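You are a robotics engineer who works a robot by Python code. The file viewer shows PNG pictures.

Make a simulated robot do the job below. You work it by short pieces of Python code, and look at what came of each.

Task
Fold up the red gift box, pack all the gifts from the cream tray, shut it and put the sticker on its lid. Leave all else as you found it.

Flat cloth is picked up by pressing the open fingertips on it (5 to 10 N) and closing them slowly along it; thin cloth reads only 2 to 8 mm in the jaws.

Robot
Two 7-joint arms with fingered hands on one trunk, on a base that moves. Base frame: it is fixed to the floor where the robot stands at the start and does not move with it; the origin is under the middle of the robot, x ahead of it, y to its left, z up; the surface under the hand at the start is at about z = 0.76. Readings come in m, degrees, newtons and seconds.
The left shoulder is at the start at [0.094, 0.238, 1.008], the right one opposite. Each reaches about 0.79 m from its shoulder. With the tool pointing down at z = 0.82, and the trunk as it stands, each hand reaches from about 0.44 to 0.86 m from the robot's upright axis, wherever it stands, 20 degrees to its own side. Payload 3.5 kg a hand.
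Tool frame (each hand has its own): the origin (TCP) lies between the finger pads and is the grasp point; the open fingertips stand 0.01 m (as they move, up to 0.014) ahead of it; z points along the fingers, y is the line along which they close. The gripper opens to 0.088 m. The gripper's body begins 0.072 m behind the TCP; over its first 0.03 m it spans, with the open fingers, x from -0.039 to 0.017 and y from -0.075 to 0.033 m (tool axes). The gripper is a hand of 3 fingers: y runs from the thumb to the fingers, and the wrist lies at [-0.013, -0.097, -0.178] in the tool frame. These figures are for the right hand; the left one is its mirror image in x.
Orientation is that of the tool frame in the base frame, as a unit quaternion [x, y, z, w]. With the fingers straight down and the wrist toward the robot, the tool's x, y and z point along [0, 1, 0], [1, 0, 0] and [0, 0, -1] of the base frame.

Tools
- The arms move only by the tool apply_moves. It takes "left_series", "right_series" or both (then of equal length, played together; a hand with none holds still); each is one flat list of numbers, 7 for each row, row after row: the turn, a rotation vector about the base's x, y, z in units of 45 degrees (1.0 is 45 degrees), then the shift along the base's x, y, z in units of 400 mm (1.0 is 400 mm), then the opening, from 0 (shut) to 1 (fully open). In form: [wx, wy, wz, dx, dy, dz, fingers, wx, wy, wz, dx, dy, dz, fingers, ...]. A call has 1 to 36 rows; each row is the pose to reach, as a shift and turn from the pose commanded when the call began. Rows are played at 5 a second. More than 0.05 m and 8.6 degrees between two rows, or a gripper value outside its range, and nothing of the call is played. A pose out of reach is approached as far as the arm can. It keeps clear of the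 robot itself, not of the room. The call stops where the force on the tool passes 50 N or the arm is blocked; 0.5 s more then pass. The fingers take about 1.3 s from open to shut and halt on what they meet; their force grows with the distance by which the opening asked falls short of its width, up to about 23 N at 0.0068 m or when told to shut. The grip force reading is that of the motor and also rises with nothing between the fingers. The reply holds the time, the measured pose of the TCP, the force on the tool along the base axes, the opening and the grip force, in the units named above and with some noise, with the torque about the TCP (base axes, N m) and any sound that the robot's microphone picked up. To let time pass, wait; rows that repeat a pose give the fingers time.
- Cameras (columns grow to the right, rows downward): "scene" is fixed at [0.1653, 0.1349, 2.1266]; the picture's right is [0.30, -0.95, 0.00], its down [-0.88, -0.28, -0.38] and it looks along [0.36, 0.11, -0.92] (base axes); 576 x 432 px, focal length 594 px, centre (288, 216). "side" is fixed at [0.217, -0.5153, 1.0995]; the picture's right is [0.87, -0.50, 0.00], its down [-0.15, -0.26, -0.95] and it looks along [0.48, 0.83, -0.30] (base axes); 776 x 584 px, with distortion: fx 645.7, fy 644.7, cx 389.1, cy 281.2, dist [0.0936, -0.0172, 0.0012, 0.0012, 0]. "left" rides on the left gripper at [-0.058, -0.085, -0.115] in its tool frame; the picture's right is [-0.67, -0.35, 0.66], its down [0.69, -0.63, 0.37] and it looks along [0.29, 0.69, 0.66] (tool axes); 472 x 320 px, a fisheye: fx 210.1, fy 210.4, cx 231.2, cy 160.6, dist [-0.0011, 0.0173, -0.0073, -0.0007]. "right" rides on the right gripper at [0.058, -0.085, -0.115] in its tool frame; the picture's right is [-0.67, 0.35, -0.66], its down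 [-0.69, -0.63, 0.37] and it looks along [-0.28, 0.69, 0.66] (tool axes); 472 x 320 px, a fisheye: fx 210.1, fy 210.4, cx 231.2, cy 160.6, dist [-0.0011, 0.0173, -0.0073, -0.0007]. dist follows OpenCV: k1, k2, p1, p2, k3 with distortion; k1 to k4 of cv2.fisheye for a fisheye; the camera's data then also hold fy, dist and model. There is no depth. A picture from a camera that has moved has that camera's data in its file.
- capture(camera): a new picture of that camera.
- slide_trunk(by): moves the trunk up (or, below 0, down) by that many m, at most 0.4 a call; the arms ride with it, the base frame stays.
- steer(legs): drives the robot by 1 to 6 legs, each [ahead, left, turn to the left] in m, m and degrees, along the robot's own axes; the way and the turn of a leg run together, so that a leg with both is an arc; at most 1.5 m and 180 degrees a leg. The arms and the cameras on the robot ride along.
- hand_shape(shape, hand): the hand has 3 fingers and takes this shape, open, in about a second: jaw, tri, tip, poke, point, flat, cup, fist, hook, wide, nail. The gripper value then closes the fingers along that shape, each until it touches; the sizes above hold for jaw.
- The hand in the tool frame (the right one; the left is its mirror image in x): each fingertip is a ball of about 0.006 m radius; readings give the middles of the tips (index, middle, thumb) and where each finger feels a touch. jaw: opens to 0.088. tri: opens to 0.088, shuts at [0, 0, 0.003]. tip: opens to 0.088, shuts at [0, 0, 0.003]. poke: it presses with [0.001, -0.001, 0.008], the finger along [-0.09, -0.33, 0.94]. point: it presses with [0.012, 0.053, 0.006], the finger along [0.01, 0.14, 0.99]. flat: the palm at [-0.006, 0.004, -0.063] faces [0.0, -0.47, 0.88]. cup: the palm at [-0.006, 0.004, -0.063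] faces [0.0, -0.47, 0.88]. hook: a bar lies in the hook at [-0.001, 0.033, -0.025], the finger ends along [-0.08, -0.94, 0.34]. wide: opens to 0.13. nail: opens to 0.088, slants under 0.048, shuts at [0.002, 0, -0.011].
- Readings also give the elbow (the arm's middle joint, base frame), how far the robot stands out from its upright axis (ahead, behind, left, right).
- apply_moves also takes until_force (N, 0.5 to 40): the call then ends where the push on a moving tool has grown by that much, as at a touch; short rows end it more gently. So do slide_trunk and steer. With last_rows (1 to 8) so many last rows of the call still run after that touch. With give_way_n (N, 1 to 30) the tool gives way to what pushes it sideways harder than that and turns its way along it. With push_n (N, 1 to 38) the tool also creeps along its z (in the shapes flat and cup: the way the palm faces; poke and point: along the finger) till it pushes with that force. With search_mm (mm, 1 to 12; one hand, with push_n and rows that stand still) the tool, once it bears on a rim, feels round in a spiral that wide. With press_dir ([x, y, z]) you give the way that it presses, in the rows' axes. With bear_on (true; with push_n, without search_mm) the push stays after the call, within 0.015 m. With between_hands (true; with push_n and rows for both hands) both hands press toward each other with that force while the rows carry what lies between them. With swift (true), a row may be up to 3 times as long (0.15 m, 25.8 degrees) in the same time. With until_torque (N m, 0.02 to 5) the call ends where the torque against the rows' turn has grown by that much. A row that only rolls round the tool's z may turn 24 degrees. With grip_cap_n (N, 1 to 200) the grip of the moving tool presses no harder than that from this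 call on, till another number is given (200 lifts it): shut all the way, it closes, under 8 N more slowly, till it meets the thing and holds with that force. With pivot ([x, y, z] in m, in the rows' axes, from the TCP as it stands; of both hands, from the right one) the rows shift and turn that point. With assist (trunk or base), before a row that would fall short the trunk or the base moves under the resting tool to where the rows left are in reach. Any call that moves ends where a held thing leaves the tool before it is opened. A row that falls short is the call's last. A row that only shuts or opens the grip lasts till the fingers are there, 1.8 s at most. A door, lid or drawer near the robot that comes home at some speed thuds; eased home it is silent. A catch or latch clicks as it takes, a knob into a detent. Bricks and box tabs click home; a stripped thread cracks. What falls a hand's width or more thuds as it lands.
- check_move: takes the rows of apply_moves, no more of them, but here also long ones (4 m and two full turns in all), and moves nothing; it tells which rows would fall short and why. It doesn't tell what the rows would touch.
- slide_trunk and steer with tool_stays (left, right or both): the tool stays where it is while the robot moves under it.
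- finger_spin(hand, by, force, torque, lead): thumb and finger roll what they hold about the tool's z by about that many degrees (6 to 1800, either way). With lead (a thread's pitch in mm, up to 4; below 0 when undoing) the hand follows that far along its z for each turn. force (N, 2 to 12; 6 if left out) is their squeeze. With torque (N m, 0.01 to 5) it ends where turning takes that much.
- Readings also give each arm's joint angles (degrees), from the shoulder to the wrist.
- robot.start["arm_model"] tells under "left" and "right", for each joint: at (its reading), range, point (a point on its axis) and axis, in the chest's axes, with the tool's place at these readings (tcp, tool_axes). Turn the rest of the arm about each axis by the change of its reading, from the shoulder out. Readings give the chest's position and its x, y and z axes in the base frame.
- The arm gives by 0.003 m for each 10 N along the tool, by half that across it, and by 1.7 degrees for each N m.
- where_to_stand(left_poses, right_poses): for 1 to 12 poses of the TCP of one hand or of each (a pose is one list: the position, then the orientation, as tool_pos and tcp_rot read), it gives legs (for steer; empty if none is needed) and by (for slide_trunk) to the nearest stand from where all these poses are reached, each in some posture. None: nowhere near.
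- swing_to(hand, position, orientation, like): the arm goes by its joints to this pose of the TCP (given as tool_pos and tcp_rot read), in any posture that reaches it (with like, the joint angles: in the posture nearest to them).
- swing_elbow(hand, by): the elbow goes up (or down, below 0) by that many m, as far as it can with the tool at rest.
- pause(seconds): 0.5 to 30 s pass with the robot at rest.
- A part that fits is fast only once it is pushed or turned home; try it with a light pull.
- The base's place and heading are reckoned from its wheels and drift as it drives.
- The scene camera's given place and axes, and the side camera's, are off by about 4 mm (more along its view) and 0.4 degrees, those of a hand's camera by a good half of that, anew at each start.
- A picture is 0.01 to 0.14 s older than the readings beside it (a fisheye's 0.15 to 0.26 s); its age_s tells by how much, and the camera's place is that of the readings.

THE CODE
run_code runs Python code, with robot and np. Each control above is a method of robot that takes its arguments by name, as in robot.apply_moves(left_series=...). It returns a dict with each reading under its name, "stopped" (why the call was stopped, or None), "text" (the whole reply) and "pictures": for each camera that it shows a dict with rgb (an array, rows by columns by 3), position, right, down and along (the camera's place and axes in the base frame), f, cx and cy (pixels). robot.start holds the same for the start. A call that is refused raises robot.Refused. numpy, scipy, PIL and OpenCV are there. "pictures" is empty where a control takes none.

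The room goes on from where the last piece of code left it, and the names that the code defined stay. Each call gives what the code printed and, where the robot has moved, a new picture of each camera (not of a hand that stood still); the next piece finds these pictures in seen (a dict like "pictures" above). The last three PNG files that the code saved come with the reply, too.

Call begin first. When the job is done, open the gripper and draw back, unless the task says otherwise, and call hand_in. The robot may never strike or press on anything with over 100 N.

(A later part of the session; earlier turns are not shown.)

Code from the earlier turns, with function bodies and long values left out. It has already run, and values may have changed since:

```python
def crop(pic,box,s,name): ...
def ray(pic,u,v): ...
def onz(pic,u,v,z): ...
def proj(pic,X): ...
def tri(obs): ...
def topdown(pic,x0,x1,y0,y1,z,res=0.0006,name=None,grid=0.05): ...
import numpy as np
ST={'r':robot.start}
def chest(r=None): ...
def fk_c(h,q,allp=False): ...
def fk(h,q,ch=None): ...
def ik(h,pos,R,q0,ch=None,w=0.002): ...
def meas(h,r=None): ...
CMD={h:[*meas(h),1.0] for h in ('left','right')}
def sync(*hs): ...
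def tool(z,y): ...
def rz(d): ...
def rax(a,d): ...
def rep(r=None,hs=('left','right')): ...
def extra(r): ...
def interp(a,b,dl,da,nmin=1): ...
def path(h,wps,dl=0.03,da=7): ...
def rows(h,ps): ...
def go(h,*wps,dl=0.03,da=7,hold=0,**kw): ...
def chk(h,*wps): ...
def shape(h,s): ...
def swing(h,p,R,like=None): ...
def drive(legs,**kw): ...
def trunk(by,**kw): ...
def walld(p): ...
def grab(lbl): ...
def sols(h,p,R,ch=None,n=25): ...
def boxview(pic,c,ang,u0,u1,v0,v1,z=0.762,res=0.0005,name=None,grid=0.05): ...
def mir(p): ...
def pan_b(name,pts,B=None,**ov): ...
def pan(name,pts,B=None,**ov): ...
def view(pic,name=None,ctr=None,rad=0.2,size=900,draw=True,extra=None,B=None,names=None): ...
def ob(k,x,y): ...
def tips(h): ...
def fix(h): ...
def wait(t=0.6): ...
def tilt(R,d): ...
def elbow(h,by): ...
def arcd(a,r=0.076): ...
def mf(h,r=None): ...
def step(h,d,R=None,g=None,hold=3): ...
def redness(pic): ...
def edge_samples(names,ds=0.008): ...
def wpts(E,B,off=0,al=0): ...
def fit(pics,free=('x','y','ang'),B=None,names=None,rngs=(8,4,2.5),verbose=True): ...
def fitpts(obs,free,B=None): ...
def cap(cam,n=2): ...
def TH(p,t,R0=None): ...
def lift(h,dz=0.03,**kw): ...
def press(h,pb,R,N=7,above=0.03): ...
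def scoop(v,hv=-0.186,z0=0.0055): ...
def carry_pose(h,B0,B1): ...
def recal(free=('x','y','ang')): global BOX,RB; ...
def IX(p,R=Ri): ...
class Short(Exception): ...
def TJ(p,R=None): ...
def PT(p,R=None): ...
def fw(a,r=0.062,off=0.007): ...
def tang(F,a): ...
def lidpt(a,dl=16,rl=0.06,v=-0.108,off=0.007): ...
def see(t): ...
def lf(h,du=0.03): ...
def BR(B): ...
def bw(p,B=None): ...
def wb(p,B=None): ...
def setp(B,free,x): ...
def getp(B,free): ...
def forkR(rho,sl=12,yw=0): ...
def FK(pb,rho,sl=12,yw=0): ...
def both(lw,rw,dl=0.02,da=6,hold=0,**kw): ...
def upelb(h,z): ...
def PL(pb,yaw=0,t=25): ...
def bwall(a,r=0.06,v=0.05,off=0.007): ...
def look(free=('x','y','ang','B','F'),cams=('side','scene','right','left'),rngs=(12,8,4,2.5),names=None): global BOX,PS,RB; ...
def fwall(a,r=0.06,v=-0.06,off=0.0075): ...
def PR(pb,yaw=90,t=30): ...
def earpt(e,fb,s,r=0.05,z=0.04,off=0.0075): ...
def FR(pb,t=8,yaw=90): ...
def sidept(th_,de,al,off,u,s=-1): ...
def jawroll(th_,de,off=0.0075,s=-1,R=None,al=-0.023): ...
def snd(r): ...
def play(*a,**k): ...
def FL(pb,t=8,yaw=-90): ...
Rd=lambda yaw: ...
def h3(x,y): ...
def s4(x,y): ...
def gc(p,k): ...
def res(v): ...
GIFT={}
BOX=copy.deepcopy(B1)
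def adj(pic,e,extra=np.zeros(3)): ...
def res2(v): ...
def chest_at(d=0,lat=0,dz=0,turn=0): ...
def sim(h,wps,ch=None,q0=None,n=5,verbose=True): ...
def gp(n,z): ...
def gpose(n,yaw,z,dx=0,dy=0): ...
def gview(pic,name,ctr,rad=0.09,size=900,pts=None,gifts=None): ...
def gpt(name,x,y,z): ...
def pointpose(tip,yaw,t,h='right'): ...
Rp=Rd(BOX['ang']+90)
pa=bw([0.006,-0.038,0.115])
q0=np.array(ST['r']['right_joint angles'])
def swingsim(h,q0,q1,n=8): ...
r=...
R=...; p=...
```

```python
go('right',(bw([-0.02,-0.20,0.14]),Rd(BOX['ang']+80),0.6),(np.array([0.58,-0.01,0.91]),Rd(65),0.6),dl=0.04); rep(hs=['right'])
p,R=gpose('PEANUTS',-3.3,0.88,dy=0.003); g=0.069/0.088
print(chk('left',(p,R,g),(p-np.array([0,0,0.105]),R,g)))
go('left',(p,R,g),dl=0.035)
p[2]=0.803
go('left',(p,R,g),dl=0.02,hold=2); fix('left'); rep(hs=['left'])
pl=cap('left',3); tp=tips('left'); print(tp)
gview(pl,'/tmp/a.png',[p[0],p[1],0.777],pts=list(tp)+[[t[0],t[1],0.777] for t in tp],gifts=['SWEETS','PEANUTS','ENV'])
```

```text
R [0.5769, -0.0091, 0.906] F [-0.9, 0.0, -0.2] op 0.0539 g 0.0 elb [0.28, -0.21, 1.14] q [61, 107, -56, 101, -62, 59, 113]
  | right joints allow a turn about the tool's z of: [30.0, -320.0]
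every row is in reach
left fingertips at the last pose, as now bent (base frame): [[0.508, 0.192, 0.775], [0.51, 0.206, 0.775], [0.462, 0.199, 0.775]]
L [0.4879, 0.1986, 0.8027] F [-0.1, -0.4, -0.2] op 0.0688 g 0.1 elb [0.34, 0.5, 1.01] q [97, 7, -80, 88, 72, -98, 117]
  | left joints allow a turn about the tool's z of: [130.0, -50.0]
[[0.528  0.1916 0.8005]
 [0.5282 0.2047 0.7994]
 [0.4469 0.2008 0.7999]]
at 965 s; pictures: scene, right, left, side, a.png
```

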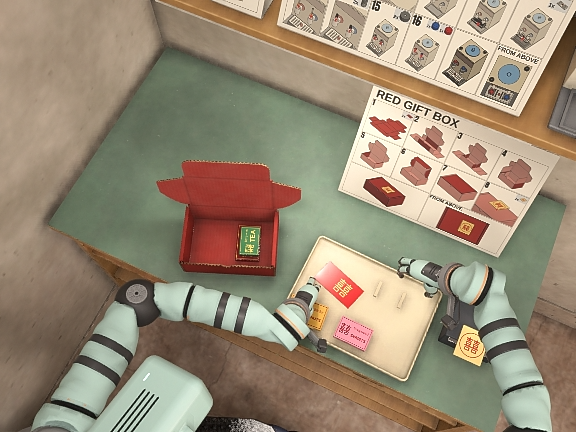

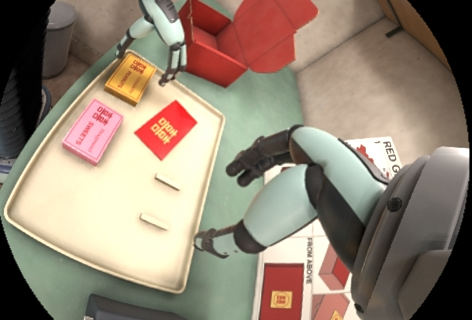

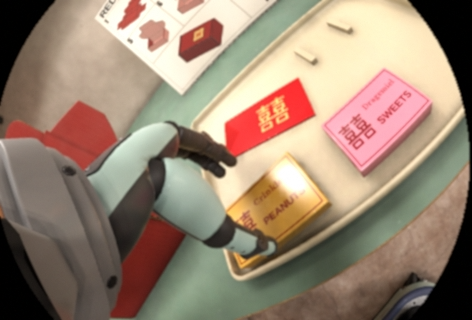

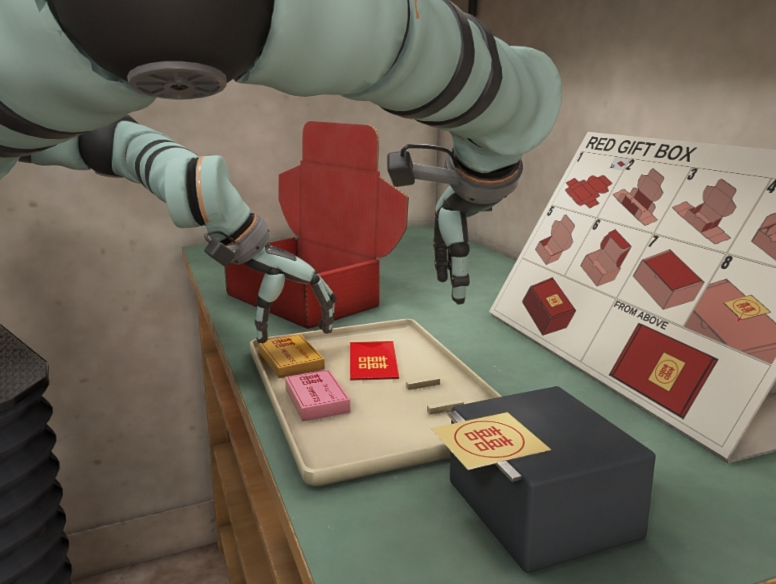

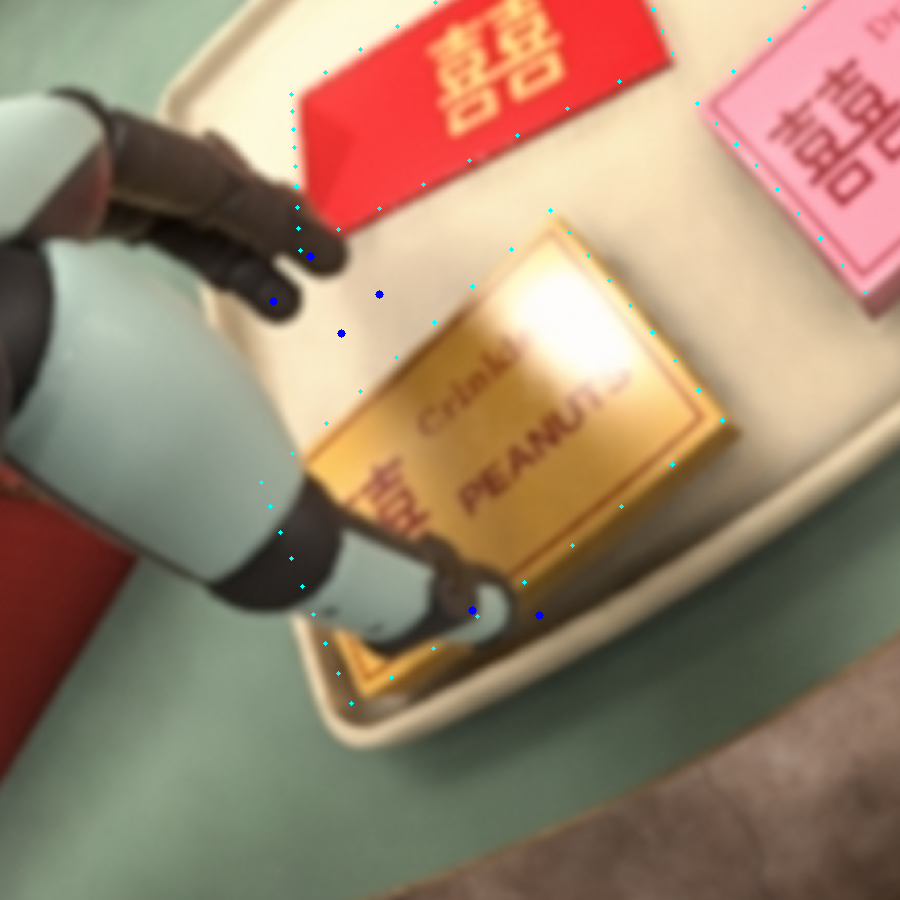

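```python
for xy in [(557,215),(722,421),(366,696),(528,583),(552,646),(700,548),(690,452)]: print(xy,gpt('/tmp/a.png',*xy,0.778))
p,R,g=CMD['left']; p=p+np.array([-0.0005,-0.006,0])
go('left',(p-np.array([0,0,0.008]),R,g),hold=1); print(tips('left'))
r=go('left',(p-np.array([0,0,0.026]),R,g),dl=0.002,until_force=1.5); rep(hs=['left']); print(tips('left'))
```

```text
(557, 215) [0.5061 0.1509 0.778 ]
(722, 421) [0.4506 0.1547 0.778 ]
(366, 696) [0.4552 0.2406 0.778 ]
(528, 583) [0.4527 0.199  0.778 ]
(552, 646) [0.4404 0.2016 0.778 ]
(700, 548) [0.4369 0.1708 0.778 ]
(690, 452) [0.4507 0.1621 0.778 ]
[[0.527  0.187  0.792 ]
 [0.5272 0.2001 0.7909]
 [0.4459 0.1962 0.7917]]
L [0.4874, 0.1921, 0.777] F [0.5, 0.0, 0.3] op 0.0688 g 0.2 elb [0.34, 0.49, 0.99] q [95, 5, -82, 85, 68, -95, 117]
  | left_touch: [-, -, [-0.0013, -0.0451, 0.0008]]
  | left joints allow a turn about the tool's z of: [120.0, -40.0]
[[0.5275 0.1851 0.7748]
 [0.5277 0.1982 0.7737]
 [0.4464 0.1943 0.7742]]
at 968 s; pictures: scene, left, side
```

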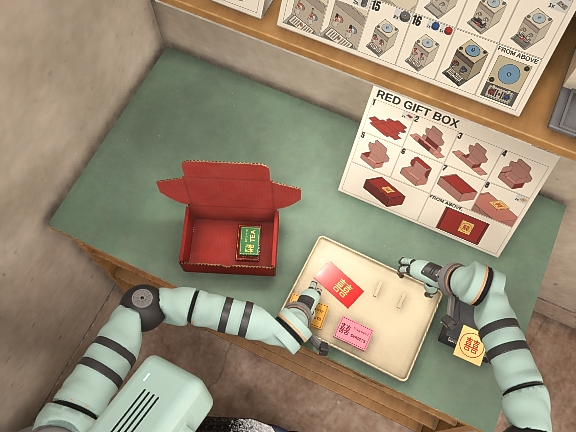

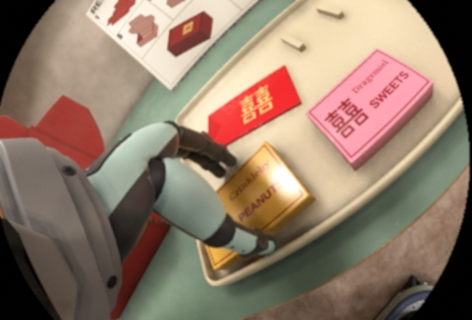

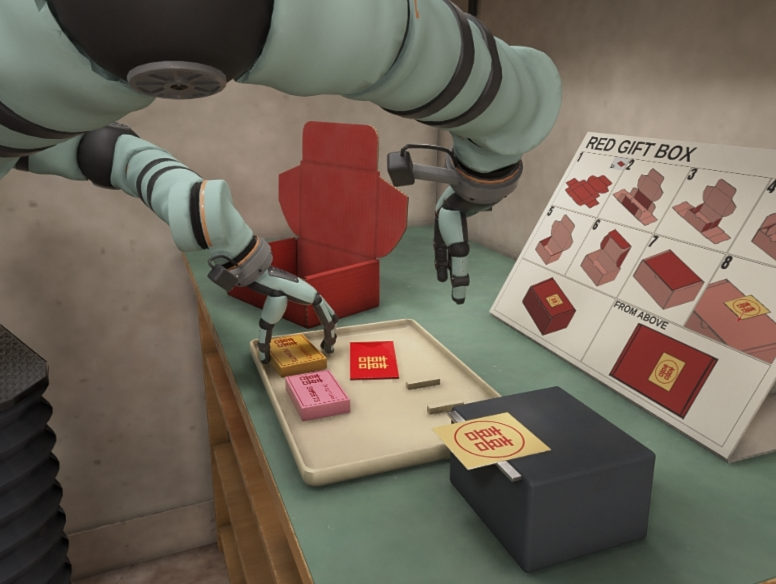

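```python
p,R,g=CMD['left']; p=p+np.array([0.001,0,-0.0015])
go('left',(p,R,g),hold=1)
r=go('left',(p,R,0.0),hold=4,grip_cap_n=10); rep(hs=['left'])
go('left',(p+np.array([0.002,0,0.03]),R,0.0),dl=0.008,hold=3); rep(hs=['left'])
if ST['r']['left_opening']>0.045:
    Rp=Rd(BOX['ang']-90); pa=bw([0.004,0.040,0.115])
    go('left',(p+np.array([0,0,0.105]),R,0.0),(bw([-0.06,-0.06,0.12]),Rd(-45),0.0),(pa,Rp,0.0),dl=0.025,da=5,hold=2); fix('left'); rep(hs=['left'])
    look(('x','y','ang'))
```

```text
L [0.4888, 0.1932, 0.7759] F [0.8, 0.9, -0.3] op 0.0519 g 10.0 elb [0.34, 0.49, 1.0] q [94, 5, -82, 85, 68, -95, 116]
  | left_mean force: [0.16, 0.01, 0.2]
  | left_touch: [[-0.0051, 0.0278, 0.0024], [0.0088, 0.0285, 0.0025], [0.0003, -0.0301, 0.0022]]
  | right_mean force: [-0.16, 0.18, 0.14]
  | left joints allow a turn about the tool's z of: [120.0, -40.0]
L [0.4893, 0.1939, 0.8055] F [-0.7, 0.1, -0.2] op 0.0519 g 9.9 elb [0.34, 0.49, 1.01] q [97, 6, -79, 86, 72, -98, 116]
  | left_mean force: [0.09, 0.14, -0.24]
  | left_touch: [[-0.0046, 0.0272, 0.0031], [0.0095, 0.028, 0.0031], [0.0, -0.0296, 0.0018]]
  | right_mean force: [-0.02, 0.27, -0.06]
  | left joints allow a turn about the tool's z of: [130.0, -40.0]
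L [0.5781, 0.4557, 0.8758] F [0.4, -1.1, -0.1] op 0.0522 g 9.9 elb [0.3, 0.66, 1.01] q [84, 36, -48, 67, 124, -91, -21]
  | left_touch: [[-0.005, 0.0279, 0.0038], [0.0087, 0.0271, 0.0029], [0.0001, -0.0299, 0.0022]]
  | left joints allow a turn about the tool's z of: [40.0, -180.0]
fit {'x': 584.7, 'y': 415.2, 'ang': 14.1} n [190, 260, 182, 99] med 0.63
at 977 s; pictures: scene, left, side
```

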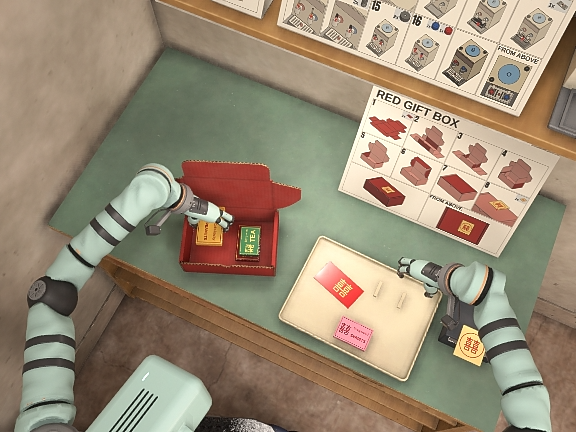

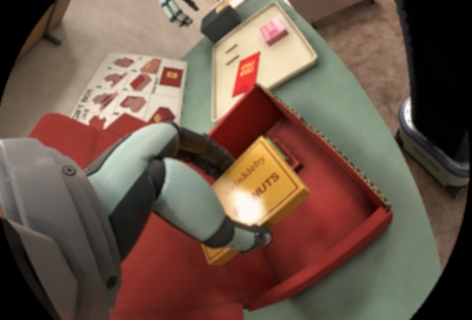

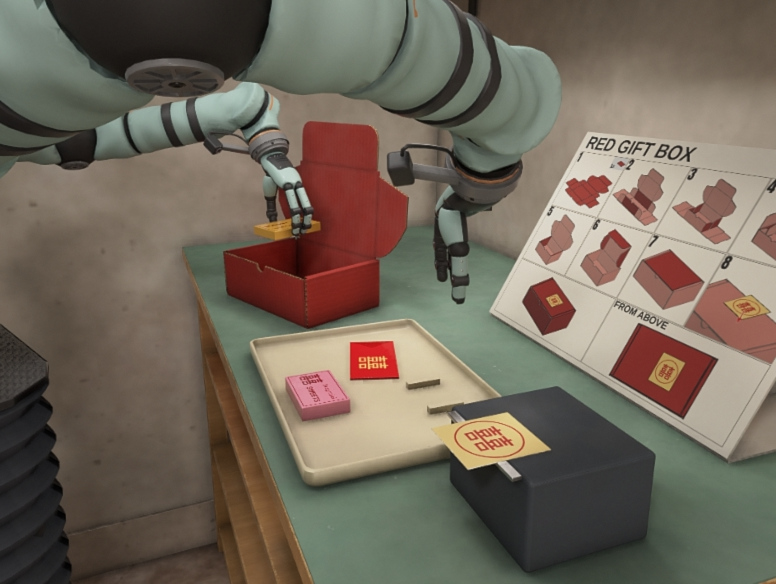

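```python
def place(h,z1,z0,zmax,gopen,shift=(0,0)):
    p,R,g=CMD[h]; p=p+rz(BOX['ang'])@np.array([shift[0],shift[1],0])
    r=go(h,(np.array([p[0],p[1],z1]),R,0.0),dl=0.012,until_force=3); rep(hs=[h])
    if r['stopped']: return False
    r=go(h,(np.array([p[0],p[1],z0]),R,0.0),dl=0.002,until_force=2); rep(hs=[h])
    print(wb(meas(h)[0]))
    if r['stopped'] and meas(h)[0][2]<zmax:
        sync(h); p,R,g=CMD[h]
        go(h,(p+np.array([0,0,0.001]),R,gopen),hold=3); rep(hs=[h])
        go(h,(p+np.array([0,0,0.02]),R,gopen),dl=0.008)
        go(h,(np.array([p[0],p[1],0.88]),R,gopen),dl=0.02,hold=1); return True
    return False
print(place('left',0.792,0.768,0.779,0.062/0.088))
```

```text
L [0.5778, 0.455, 0.7926] F [-0.2, 0.0, -0.7] op 0.0522 g 9.8 elb [0.29, 0.65, 0.97] q [77, 32, -48, 63, 117, -85, -30]
  | left_touch: [[-0.0051, 0.0282, 0.0025], [0.0089, 0.0286, 0.0033], [-0.0002, -0.03, 0.0017]]
  | left joints allow a turn about the tool's z of: [30.0, -150.0]
STOPPED: stopped in row 12 (left hand): the force on the tool changed by as much as was asked; the commanded pose now lies on the row's line, as far along as the tool got
L [0.5784, 0.4556, 0.7726] F [-0.7, -0.2, -0.5] op 0.0522 g 10.6 elb [0.29, 0.65, 0.95] q [76, 30, -48, 62, 116, -83, -32]
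  | left_touch: [[-0.0047, 0.0279, 0.0032], [0.0089, 0.0282, 0.0032], [0.0005, -0.0302, 0.0024]]
  | left joints allow a turn about the tool's z of: [30.0, -180.0]
  | stopped in row 12 (left hand): the force on the tool changed by as much as was asked; the commanded pose now lies on the row's line, as far along as the tool got
[0.0038 0.0407 0.0116]
L [0.577, 0.4545, 0.7727] F [-0.9, 0.6, 0.0] op 0.062 g 0.1 elb [0.29, 0.65, 0.96] q [76, 30, -48, 62, 116, -83, -32]
  | left_mean force: [-0.03, 0.5, 0.21]
  | left_touch: [-, [0.0093, 0.0511, -0.0029], -]
  | right_mean force: [0.02, -0.2, -0.17]
  | left joints allow a turn about the tool's z of: [30.0, -180.0]
True
at 988 s; pictures: scene, left, side
```

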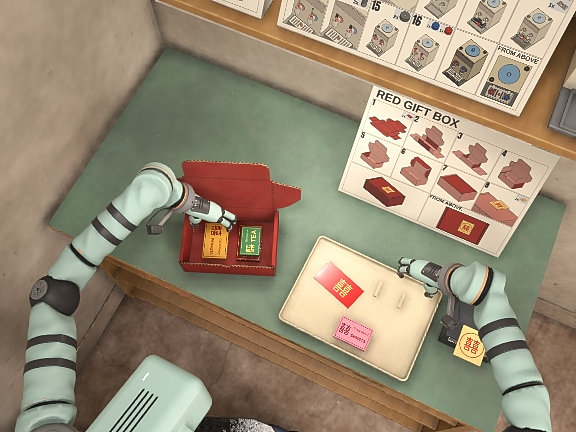

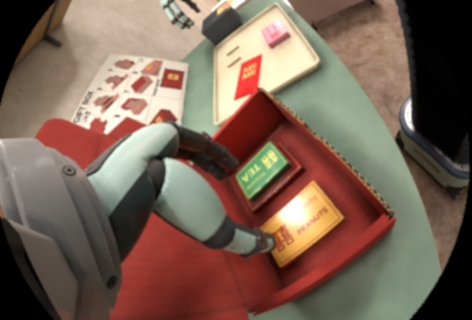

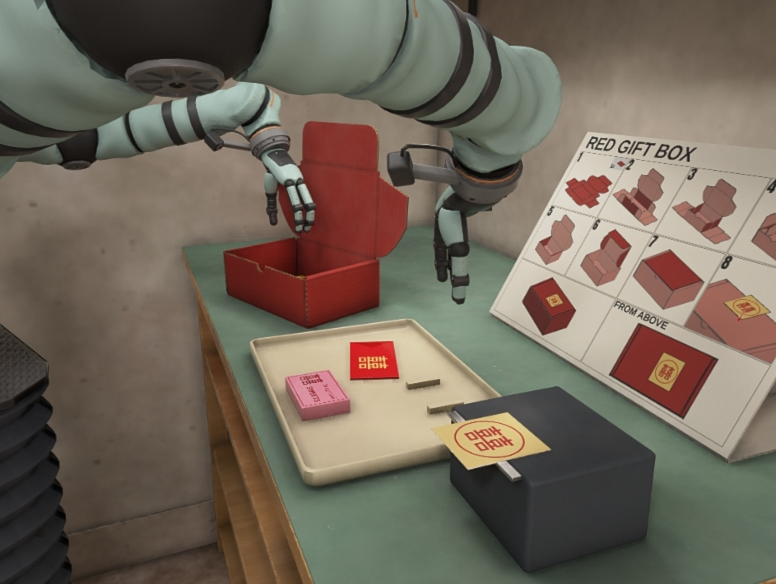

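```python
GIFT['SWEETS'][0]-=0.002; GIFT['SWEETS'][1]-=0.001
p,R=gpose('SWEETS',-8.2,0.88,dy=0.003,dx=-0.003); g=0.063/0.088
w=[(bw([-0.06,-0.06,0.12]),Rd(-45),g),(p,R,g)]
print(chk('left',*w,(p-np.array([0,0,0.105]),R,g)))
go('left',*w,dl=0.035)
p[2]=0.803
go('left',(p,R,g),dl=0.02,hold=2); fix('left'); rep(hs=['left'])
pl=cap('left',3); tp=tips('left'); print(tp)
gview(pl,'/tmp/a.png',[p[0],p[1],0.777],pts=list(tp)+[[t[0],t[1],0.779] for t in tp],gifts=['SWEETS','ENV'])
```

```text
left hand would fall short: row 5, 6, 7 (row 5: the arm would meet the robot's body; short by 0.028 m and 4.0 degrees; no clear posture reaches the last pose from here; it does with the base -0.071 m ahead and -0.071 to the left; it does with the tool turned by [-12.0, -9.0, 0.0] degrees about the base axes; with assist the robot looks for a place from which the rows are in reach)
left fingertips at the last pose, as now bent (base frame): [[0.503, 0.065, 0.772], [0.505, 0.079, 0.772], [0.429, 0.08, 0.773]]
Traceback (most recent call last):
  File "code117", line 5, in <module>
    go('left',*w,dl=0.035)
    ~~^^^^^^^^^^^^^^^^^^^^
  File "code66", line 11, in play
    r=_play(*a,**k); snd(r); return r
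  File "code32", line 11, in play
    if 'fall short' in t: raise Short(t[:400])
                          ^^^^^^^^^^^^^^^^^^^^
Short: left hand would fall short: row 13 (row 13: the arm would meet the robot's body; short by 0.028 m and 4.0 degrees; no clear posture reaches the last pose from here; it does with the base -0.071 m ahead and -0.071 to the left; it does with the tool turned by [-12.0, -9.0, 0.0] degrees about the base axes; with assist the robot looks for a place from which the rows are in reach)
left fingertips at t
at 988 s; pictures: scene, side
```

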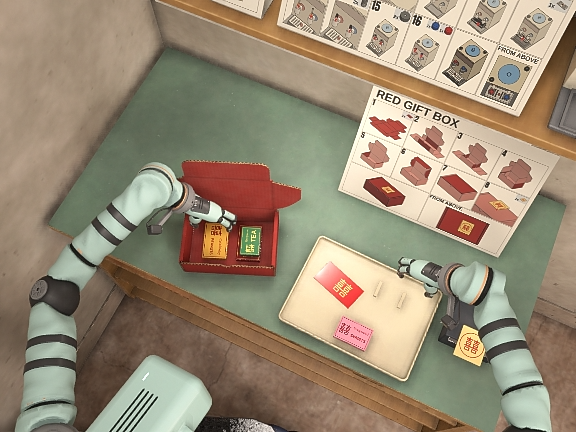

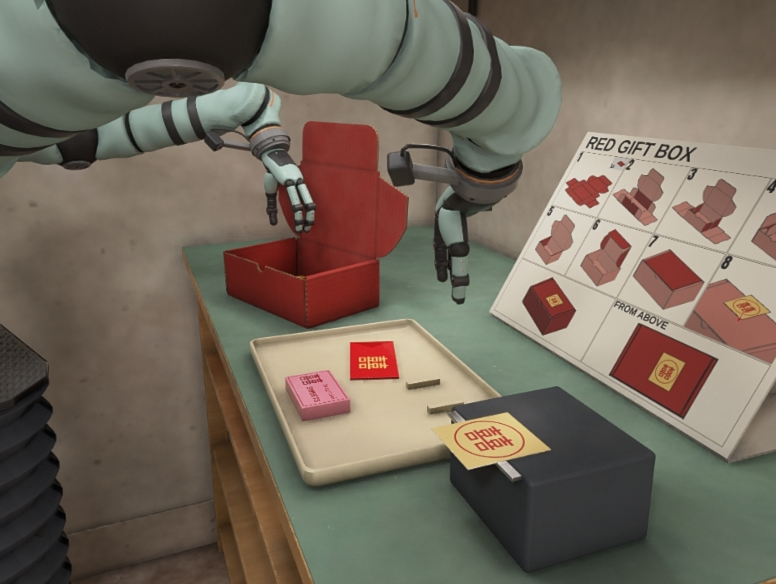

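```python
sync('left')
go('left',(np.array([0.50,0.60,0.90]),Rd(-55),0.4),dl=0.035); rep(hs=['left'])
p,R=gpose('SWEETS',81.8,0.86,dx=-0.002); g=1.0
Rp=Rd(BOX['ang']); pa=bw([-0.003,0.039,0.115])
w=[(p,R,g),(p-np.array([0,0,0.085]),R,g),(p,R,g),(bw([-0.05,-0.15,0.125]),Rd(45),g),(pa,Rp,g),(pa-np.array([0,0,0.09]),Rp,g)]
print(chk('right',*w))
sim('right',[(a,b) for a,b,c in w]);
```

```text
L [0.4996, 0.6009, 0.8981] F [0.1, -0.1, 0.2] op 0.0374 g 0.1 elb [0.18, 0.78, 1.02] q [69, 64, -39, 93, 124, -84, -7]
  | left joints allow a turn about the tool's z of: [60.0, -130.0]
right hand would fall short: row 8, 9, 10 (row 8: joint 5, 7 at its end (1 is at the shoulder); short by 0.081 m and 13.0 degrees; another posture of the arm reaches the last pose; with assist the robot looks for a place from which the rows are in reach)
right fingertips at the last pose, as now bent (base frame): [[0.599, 0.466, 0.781], [0.603, 0.452, 0.781], [0.537, 0.445, 0.781]]
   [ 58 108 -58 127 -67  45 121] err 0.0 mm elb [ 0.28 -0.21  1.14]
   [ 51  99 -64 123 -75  35 123] err 0.0 mm elb [ 0.3  -0.21  1.1 ]
   [ 58 108 -58 127 -67  45 121] err 0.0 mm elb [ 0.28 -0.21  1.14]
   [  57   46  -23  112 -161  106  169] err 0.0 mm elb [ 0.41 -0.05  0.92]
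   [  99    9  -47   41 -161  114  169] err 14.0 mm elb [0.42 0.21 1.04]
   [  84    8  -39   45 -161   99  169] err 14.3 mm elb [0.42 0.19 0.97]
at 989 s; pictures: scene, left, side
```

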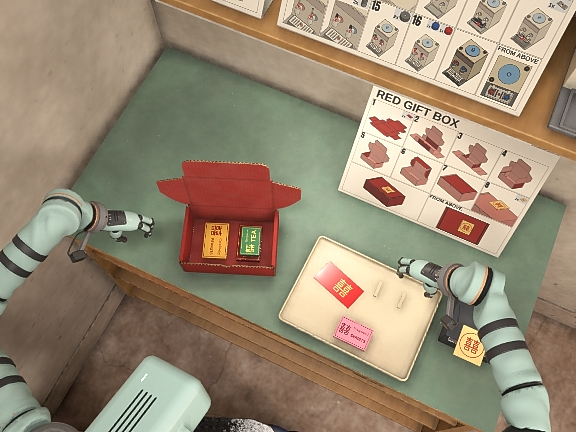

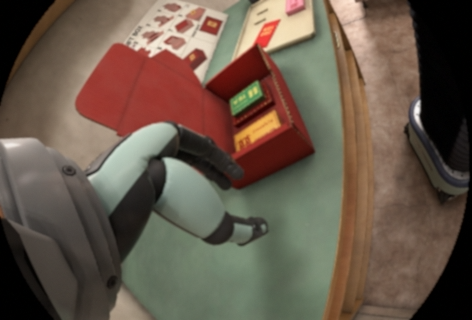

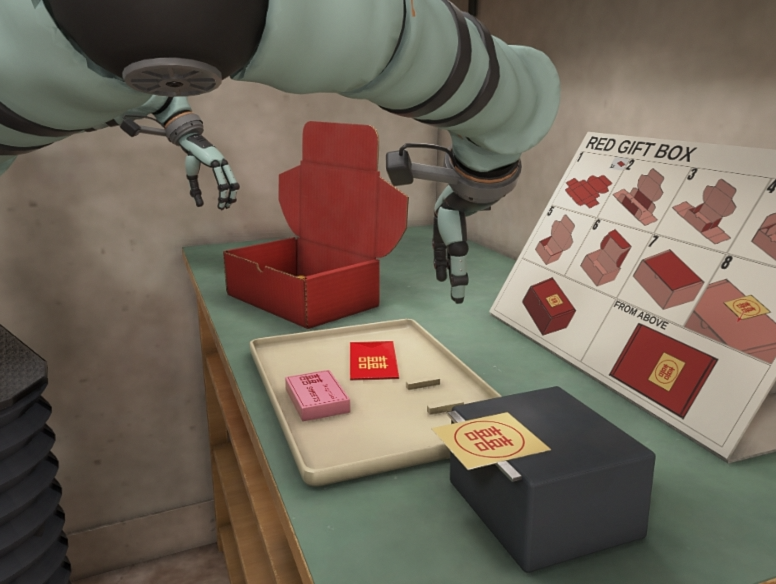

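```python
q0=np.array(ST['r']['right_joint angles']); print(q0)
go('right',(np.array([0.50,0.03,0.93]),Rd(75),0.6),dl=0.04); q0=np.array(ST['r']['right_joint angles']); print(q0)
q1,e,ea=ik('right',np.array([0.50,0.03,0.93]),Rd(75),np.array([q0[0],q0[1],q0[2],q0[3],140,-55,-40.])); print(np.round(q1),e)
swingsim('right',q0,q1)
sim('right',[(a,b) for a,b,c in w],q0=q1);
```

```text
[ 61.1 107.3 -55.9 101.  -62.1  59.3 113.1]
[ 60.8 118.2 -54.9 119.6 -54.9  55.  110.8]
[ 62. 116. -55. 118. 153. -56. -38.] 3.566639723941476e-08
   [0.493 0.028 0.93 ] z [-0.    0.01 -1.  ] elb [ 0.24 -0.21  1.18] wr [ 0.48 -0.07  1.11]
   [0.523 0.073 0.969] z [ 0.2   0.28 -0.94] elb [ 0.24 -0.21  1.18] wr [ 0.48 -0.07  1.11]
   [0.565 0.087 1.007] z [ 0.41  0.39 -0.82] elb [ 0.24 -0.21  1.18] wr [ 0.48 -0.07  1.11]
   [0.606 0.071 1.027] z [ 0.58  0.33 -0.74] elb [ 0.24 -0.21  1.18] wr [ 0.48 -0.07  1.11]
   [0.632 0.039 1.021] z [ 0.64  0.17 -0.75] elb [ 0.24 -0.21  1.18] wr [ 0.48 -0.07  1.11]
   [0.632 0.01  0.992] z [ 0.55 -0.   -0.83] elb [ 0.25 -0.21  1.18] wr [ 0.48 -0.07  1.11]
   [ 0.604 -0.004  0.956] z [ 0.37 -0.1  -0.92] elb [ 0.25 -0.21  1.18] wr [ 0.49 -0.07  1.11]
   [0.556 0.004 0.931] z [ 0.17 -0.1  -0.98] elb [ 0.25 -0.21  1.17] wr [ 0.49 -0.07  1.11]
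   [0.5  0.03 0.93] z [ 0.  0. -1.] elb [ 0.25 -0.21  1.17] wr [ 0.49 -0.07  1.11]
   [ 58 108 -58 127 136 -45 -36] err 0.0 mm elb [ 0.28 -0.21  1.14]
   [ 51  99 -64 123 123 -35 -39] err 0.0 mm elb [ 0.31 -0.21  1.1 ]
   [ 58 108 -58 127 136 -45 -36] err 0.0 mm elb [ 0.28 -0.21  1.14]
   [ 84  69 -64 114  86 -69  59] err 0.0 mm elb [ 0.43 -0.09  1.07]
   [101  28 -75  84  82 -96 111] err 0.0 mm elb [0.46 0.13 1.07]
   [ 93  24 -80  80  70 -88 110] err 0.0 mm elb [0.45 0.13 1.02]
at 991 s; pictures: scene, right, side
```

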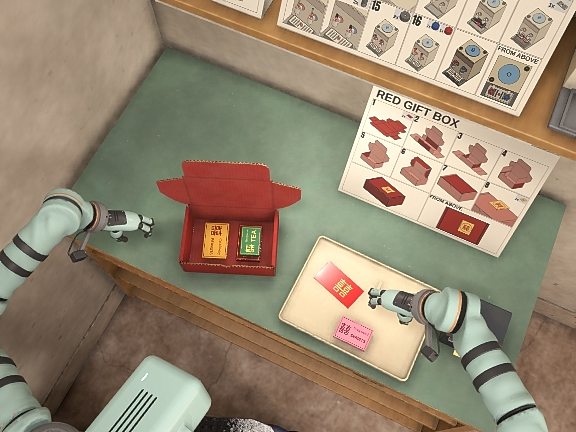

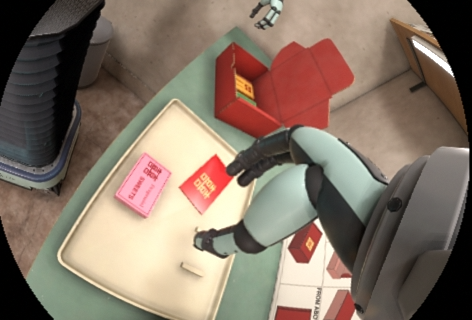

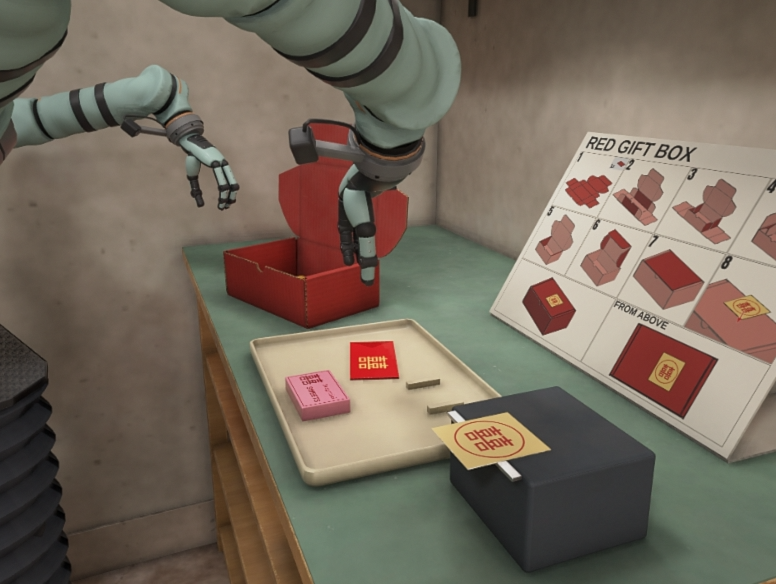

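```python
swing('right',np.array([0.50,0.03,0.93]),Rd(75),like=[62,116,-55,118,150,-56,-38]); sync('right'); rep(hs=['right'])
print(chk('right',*w))
p,R=gpose('SWEETS',81.8,0.86,dx=-0.002)
go('right',(p,R,1.0)); p[2]=0.805
go('right',(p,R,1.0),hold=2); fix('right'); rep(hs=['right'])
pr=cap('right',3); tp=tips('right'); print(tp)
gview(pr,'/tmp/a.png',[p[0],p[1],0.777],pts=list(tp)+[[t[0],t[1],0.779] for t in tp],gifts=['SWEETS','ENV'])
```

```text
R [0.4997, 0.0311, 0.9315] F [-0.1, 0.1, -0.3] op 0.0539 g 0.0 elb [0.24, -0.21, 1.18] q [61, 118, -54, 119, 154, -56, -39]
every row is in reach
right fingertips at the last pose, as now bent (base frame): [[0.602, 0.464, 0.782], [0.607, 0.451, 0.781], [0.54, 0.443, 0.781]]
R [0.4662, 0.0824, 0.8033] F [-0.9, -0.4, -0.1] op 0.0783 g 0.0 elb [0.29, -0.21, 1.11] q [51, 102, -59, 125, 127, -38, -39]
  | right joints allow a turn about the tool's z of: [10.0, -240.0]
[[0.4678 0.1313 0.8017]
 [0.4819 0.1306 0.8003]
 [0.4595 0.0329 0.8021]]
at 998 s; pictures: scene, right, side, a.png
```

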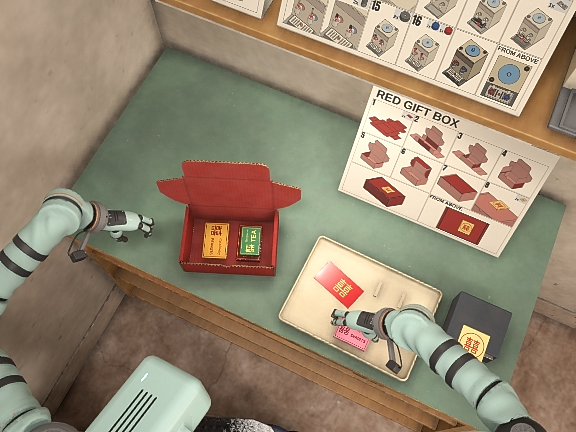

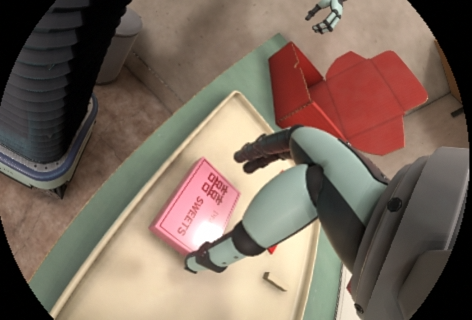

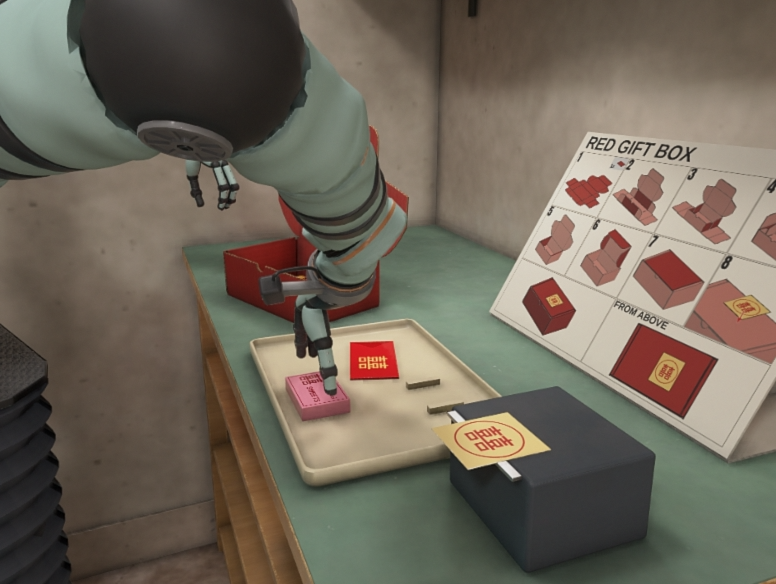

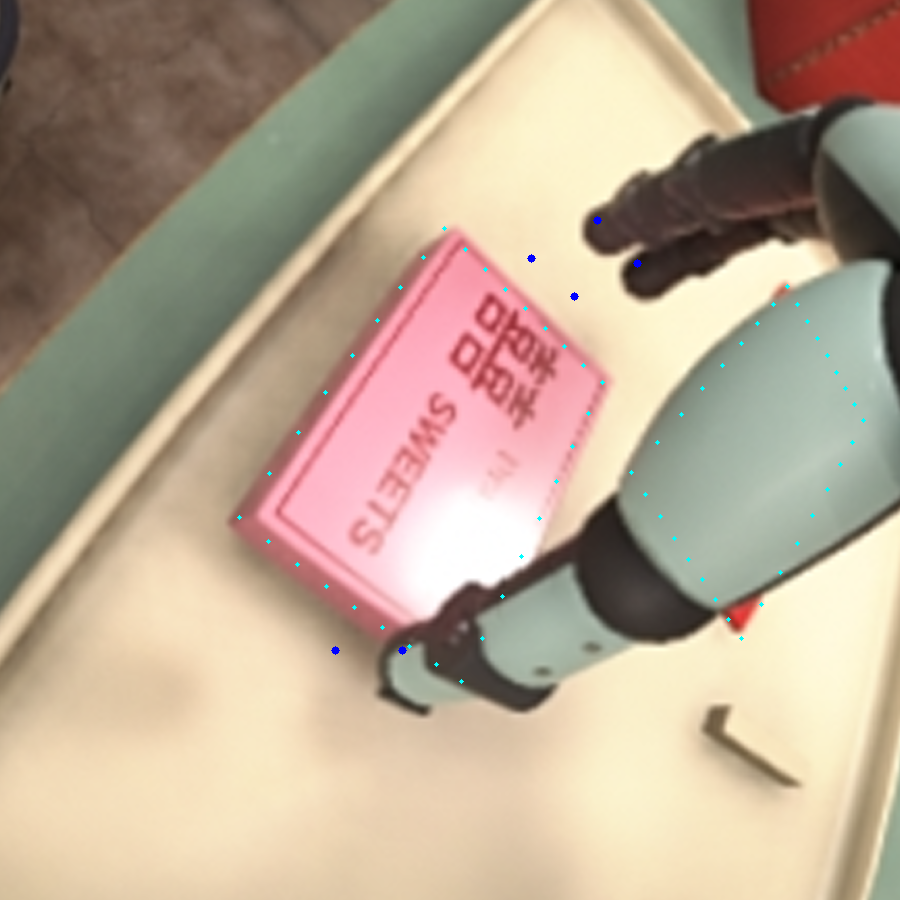

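```python
p,R,g=CMD['right']; p=p.copy(); p[2]-=0.0265
r=go('right',(p,R,g),dl=0.004,until_force=2.5); rep(hs=['right'])
if not r['stopped']:
    r=go('right',(p,R,0.0),hold=4,grip_cap_n=10); rep(hs=['right'])
    go('right',(p+np.array([0,0,0.03]),R,0.0),dl=0.008,hold=2); rep(hs=['right'])
    if ST['r']['right_opening']>0.06:
        pa=bw([-0.002,0.040,0.115])
        go('right',(p+np.array([0,0,0.10]),R,0.0),(bw([-0.05,-0.15,0.125]),Rd(45),0.0),(pa,Rp,0.0),dl=0.025,da=5,hold=2); fix('right'); rep(hs=['right'])
        look(('x','y','ang'))
```

```text
R [0.4642, 0.082, 0.7749] F [-0.3, 0.2, 0.7] op 0.0783 g 0.1 elb [0.3, -0.21, 1.1] q [48, 100, -61, 124, 123, -35, -40]
  | right joints allow a turn about the tool's z of: [10.0, -230.0]
R [0.4641, 0.0816, 0.7747] F [0.0, 0.3, 0.9] op 0.074 g 10.3 elb [0.3, -0.21, 1.1] q [48, 100, -61, 124, 123, -35, -40]
  | left_mean force: [-0.13, 0.04, -0.22]
  | right_mean force: [-0.09, -0.02, 0.04]
  | right_touch: [[0.0064, 0.0402, 0.0], [-0.0085, 0.0403, 0.0042], [0.0001, -0.0373, -0.0015]]
  | right joints allow a turn about the tool's z of: [10.0, -230.0]
R [0.4664, 0.0815, 0.8042] F [0.1, -0.2, -0.2] op 0.0741 g 10.2 elb [0.29, -0.21, 1.12] q [50, 103, -58, 125, 128, -38, -39]
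  | left_mean force: [-0.08, -0.13, 0.0]
  | right_mean force: [0.45, -0.3, -0.57]
  | right_touch: [[0.0059, 0.0406, -0.0006], [-0.0092, 0.0401, 0.0041], [-0.0002, -0.0381, -0.0021]]
  | right joints allow a turn about the tool's z of: [10.0, -240.0]
R [0.5725, 0.4533, 0.8788] F [-0.7, 0.2, -0.7] op 0.0723 g 9.9 elb [0.46, 0.13, 1.06] q [99, 28, -72, 85, 81, -99, 111]
  | right_touch: [[0.0049, 0.0401, 0.0013], [-0.0093, 0.0395, 0.0031], [-0.0017, -0.0382, -0.001]]
  | right joints allow a turn about the tool's z of: [70.0, -120.0]
fit {'x': 583.3, 'y': 414.3, 'ang': 14.2} n [187, 215, 132, 159] med 0.62
at 1010 s; pictures: scene, right, side
```

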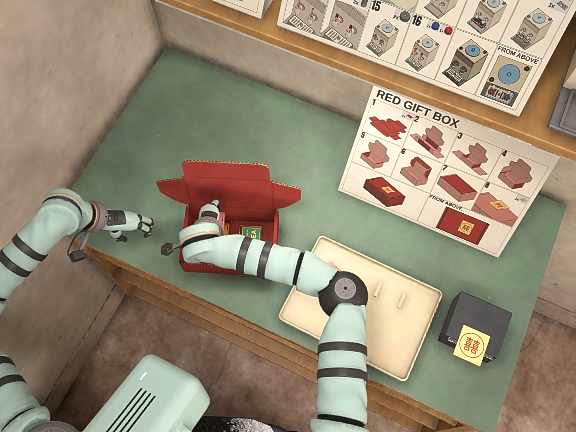

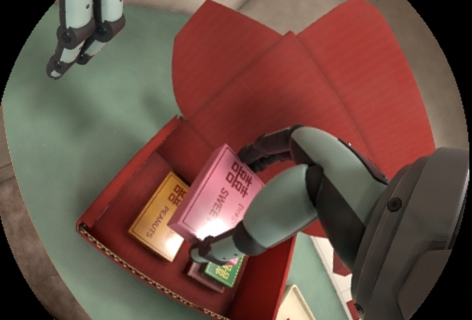

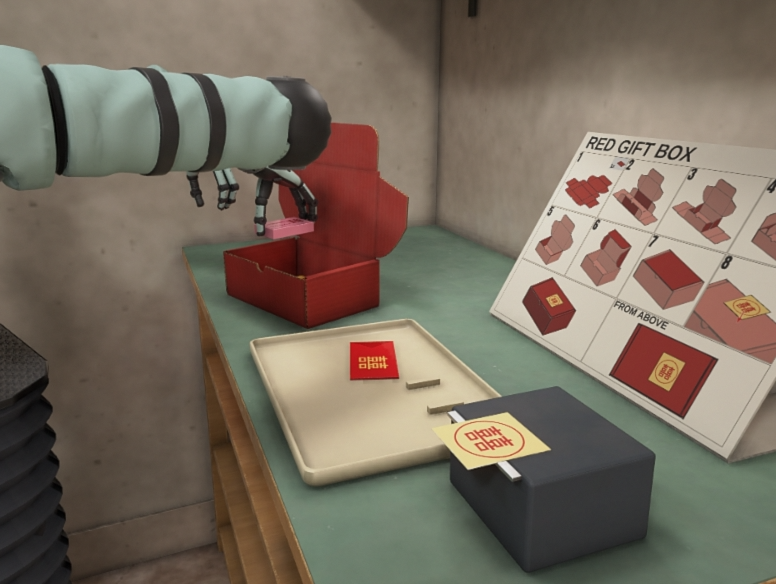

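```python
print(place('right',0.803,0.779,0.792,0.95))
```

```text
R [0.5726, 0.4542, 0.8037] F [-0.5, -0.2, -1.1] op 0.0718 g 10.0 elb [0.46, 0.13, 1.02] q [93, 25, -77, 82, 72, -92, 111]
  | right_touch: [[0.0044, 0.0385, 0.0011], [-0.0092, 0.0389, 0.0031], [0.0001, -0.0387, -0.0011]]
  | right joints allow a turn about the tool's z of: [70.0, -110.0]
STOPPED: stopped in row 10 (right hand): the force on the tool changed by as much as was asked; the commanded pose now lies on the row's line, as far along as the tool got
R [0.5738, 0.4538, 0.7858] F [-0.1, -0.4, 0.3] op 0.0717 g 10.1 elb [0.45, 0.13, 1.01] q [91, 25, -78, 81, 69, -90, 110]
  | right_touch: [[0.0057, 0.038, 0.0007], [-0.009, 0.0394, 0.003], [0.0001, -0.0389, -0.0005]]
  | right joints allow a turn about the tool's z of: [60.0, -110.0]
  | stopped in row 10 (right hand): the force on the tool changed by as much as was asked; the commanded pose now lies on the row's line, as far along as the tool got
[0.0005 0.0406 0.0248]
R [0.5727, 0.4538, 0.787] F [-0.7, -0.1, 0.6] op 0.0805 g 0.0 elb [0.45, 0.13, 1.01] q [91, 25, -78, 81, 69, -90, 110]
  | left_mean force: [-0.08, 0.09, 0.04]
  | right_mean force: [-0.11, 0.01, -0.01]
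  | right joints allow a turn about the tool's z of: [60.0, -110.0]
True
at 1020 s; pictures: scene, right, side
```

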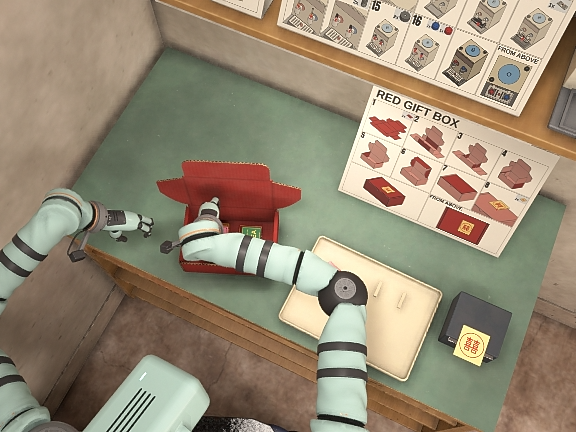

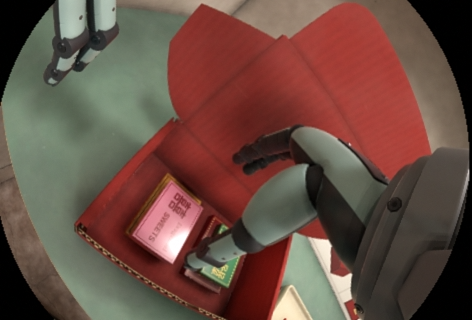

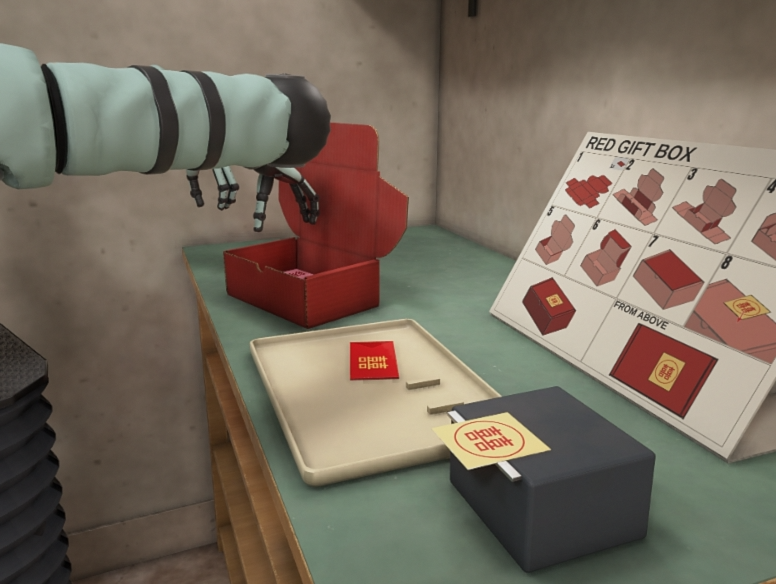

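```python
go('right',(bw([-0.05,-0.15,0.125]),Rd(20),1.0),(np.array([0.57,0.143,0.87]),Rd(0),1.0),dl=0.035); rep(hs=['right'])
p,R=gpose('ENV',-26,0.86)
print(chk('right',(p,R,1.0),(p-np.array([0,0,0.10]),R,1.0)))
sim('right',[(p,R),(p-np.array([0,0,0.10]),R)])
shape('right','nail'); sync('right'); p,R,_=CMD['right']
for g in (1.0,0.85,0.78,0.7,0.65,0.6,0.55,0.45):
    go('right',(p,R,g),hold=3); print(g,ST['r']['right_opening'],ST['r']['right_fingertips'])
```

```text
R [0.5689, 0.1414, 0.8717] F [-1.0, 0.6, 0.2] op 0.0851 g 0.1 elb [0.38, -0.14, 1.09] q [80, 82, -67, 128, 80, -91, 113]
  | right joints allow a turn about the tool's z of: [40.0, -140.0]
every row is in reach
right fingertips at the last pose, as now bent (base frame): [[0.616, 0.127, 0.758], [0.612, 0.114, 0.758], [0.526, 0.166, 0.761]]
   [  88   72  -75  122   93 -115  150] err 0.0 mm elb [ 0.42 -0.1   1.09]
   [  77   66  -79  116   75 -107  150] err 0.0 mm elb [ 0.42 -0.09  1.03]
1.0 0.083 [[0.0002, 0.0499, 0.0022], [-0.0074, -0.0026, -0.0388], [-0.0008, -0.0497, 0.0009]]
0.85 0.0747 [[0.0006, 0.0424, 0.0044], [-0.0078, -0.0032, -0.0399], [-0.0001, -0.0425, 0.0033]]
0.78 0.0692 [[-0.0002, 0.0399, 0.0013], [-0.0081, -0.0031, -0.0387], [-0.0003, -0.0413, 0.001]]
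0.7 0.0613 [[0.0001, 0.0357, -0.0026], [-0.0067, -0.0026, -0.0393], [-0.0003, -0.0373, -0.0033]]
0.65 0.0577 [[0.0001, 0.0334, -0.005], [-0.0067, -0.0026, -0.0393], [0.0015, -0.0349, -0.006]]
0.6 0.0514 [[0.0, 0.0324, -0.0078], [-0.0067, -0.0026, -0.0393], [0.0001, -0.0336, -0.0088]]
0.55 0.0476 [[0.0003, 0.0289, -0.0109], [-0.0088, -0.003, -0.039], [-0.0001, -0.0295, -0.0109]]
0.45 0.0408 [[-0.0004, 0.0256, -0.0112], [-0.0073, -0.0031, -0.0387], [0.0002, -0.0256, -0.0116]]
at 1034 s; pictures: scene, right, side
```

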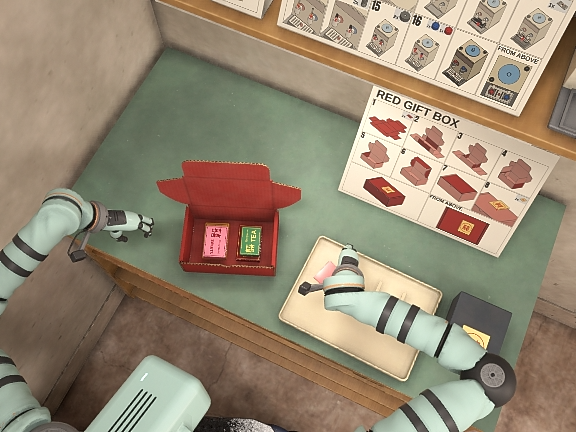

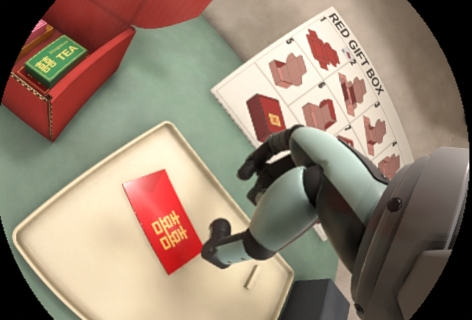

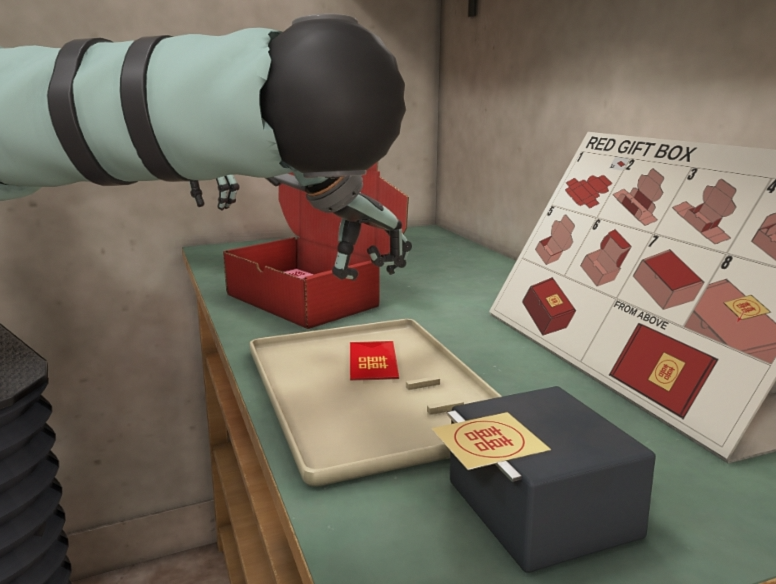

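```python
p,R=gpose('ENV',-26,0.85)
go('right',(p,R,0.66)); p[2]=0.785
go('right',(p,R,0.66),dl=0.02,hold=3); fix('right'); rep(hs=['right'])
pr=cap('right',4); tp=tips('right'); print(tp)
gview(pr,'/tmp/a.png',[p[0],p[1],0.775],rad=0.07,pts=list(tp)+[[t[0],t[1],0.765] for t in tp[[0,2]]],gifts=['ENV'])
sd=cap('side',4)
gview(sd,'/tmp/b.png',[p[0],p[1],0.785],rad=0.075,pts=list(tp),gifts=['ENV'])
```

```text
R [0.5741, 0.1429, 0.7856] F [-0.8, -0.2, -0.1] op 0.0573 g 0.2 elb [0.42, -0.1, 1.04] q [78, 68, -77, 119, 79, -110, 150]
  | right joints allow a turn about the tool's z of: [10.0, -70.0]
[[0.6055 0.1276 0.7912]
 [0.5679 0.1379 0.8243]
 [0.5423 0.1583 0.7914]]
at 1038 s; pictures: scene, right, side, a.png, b.png
```

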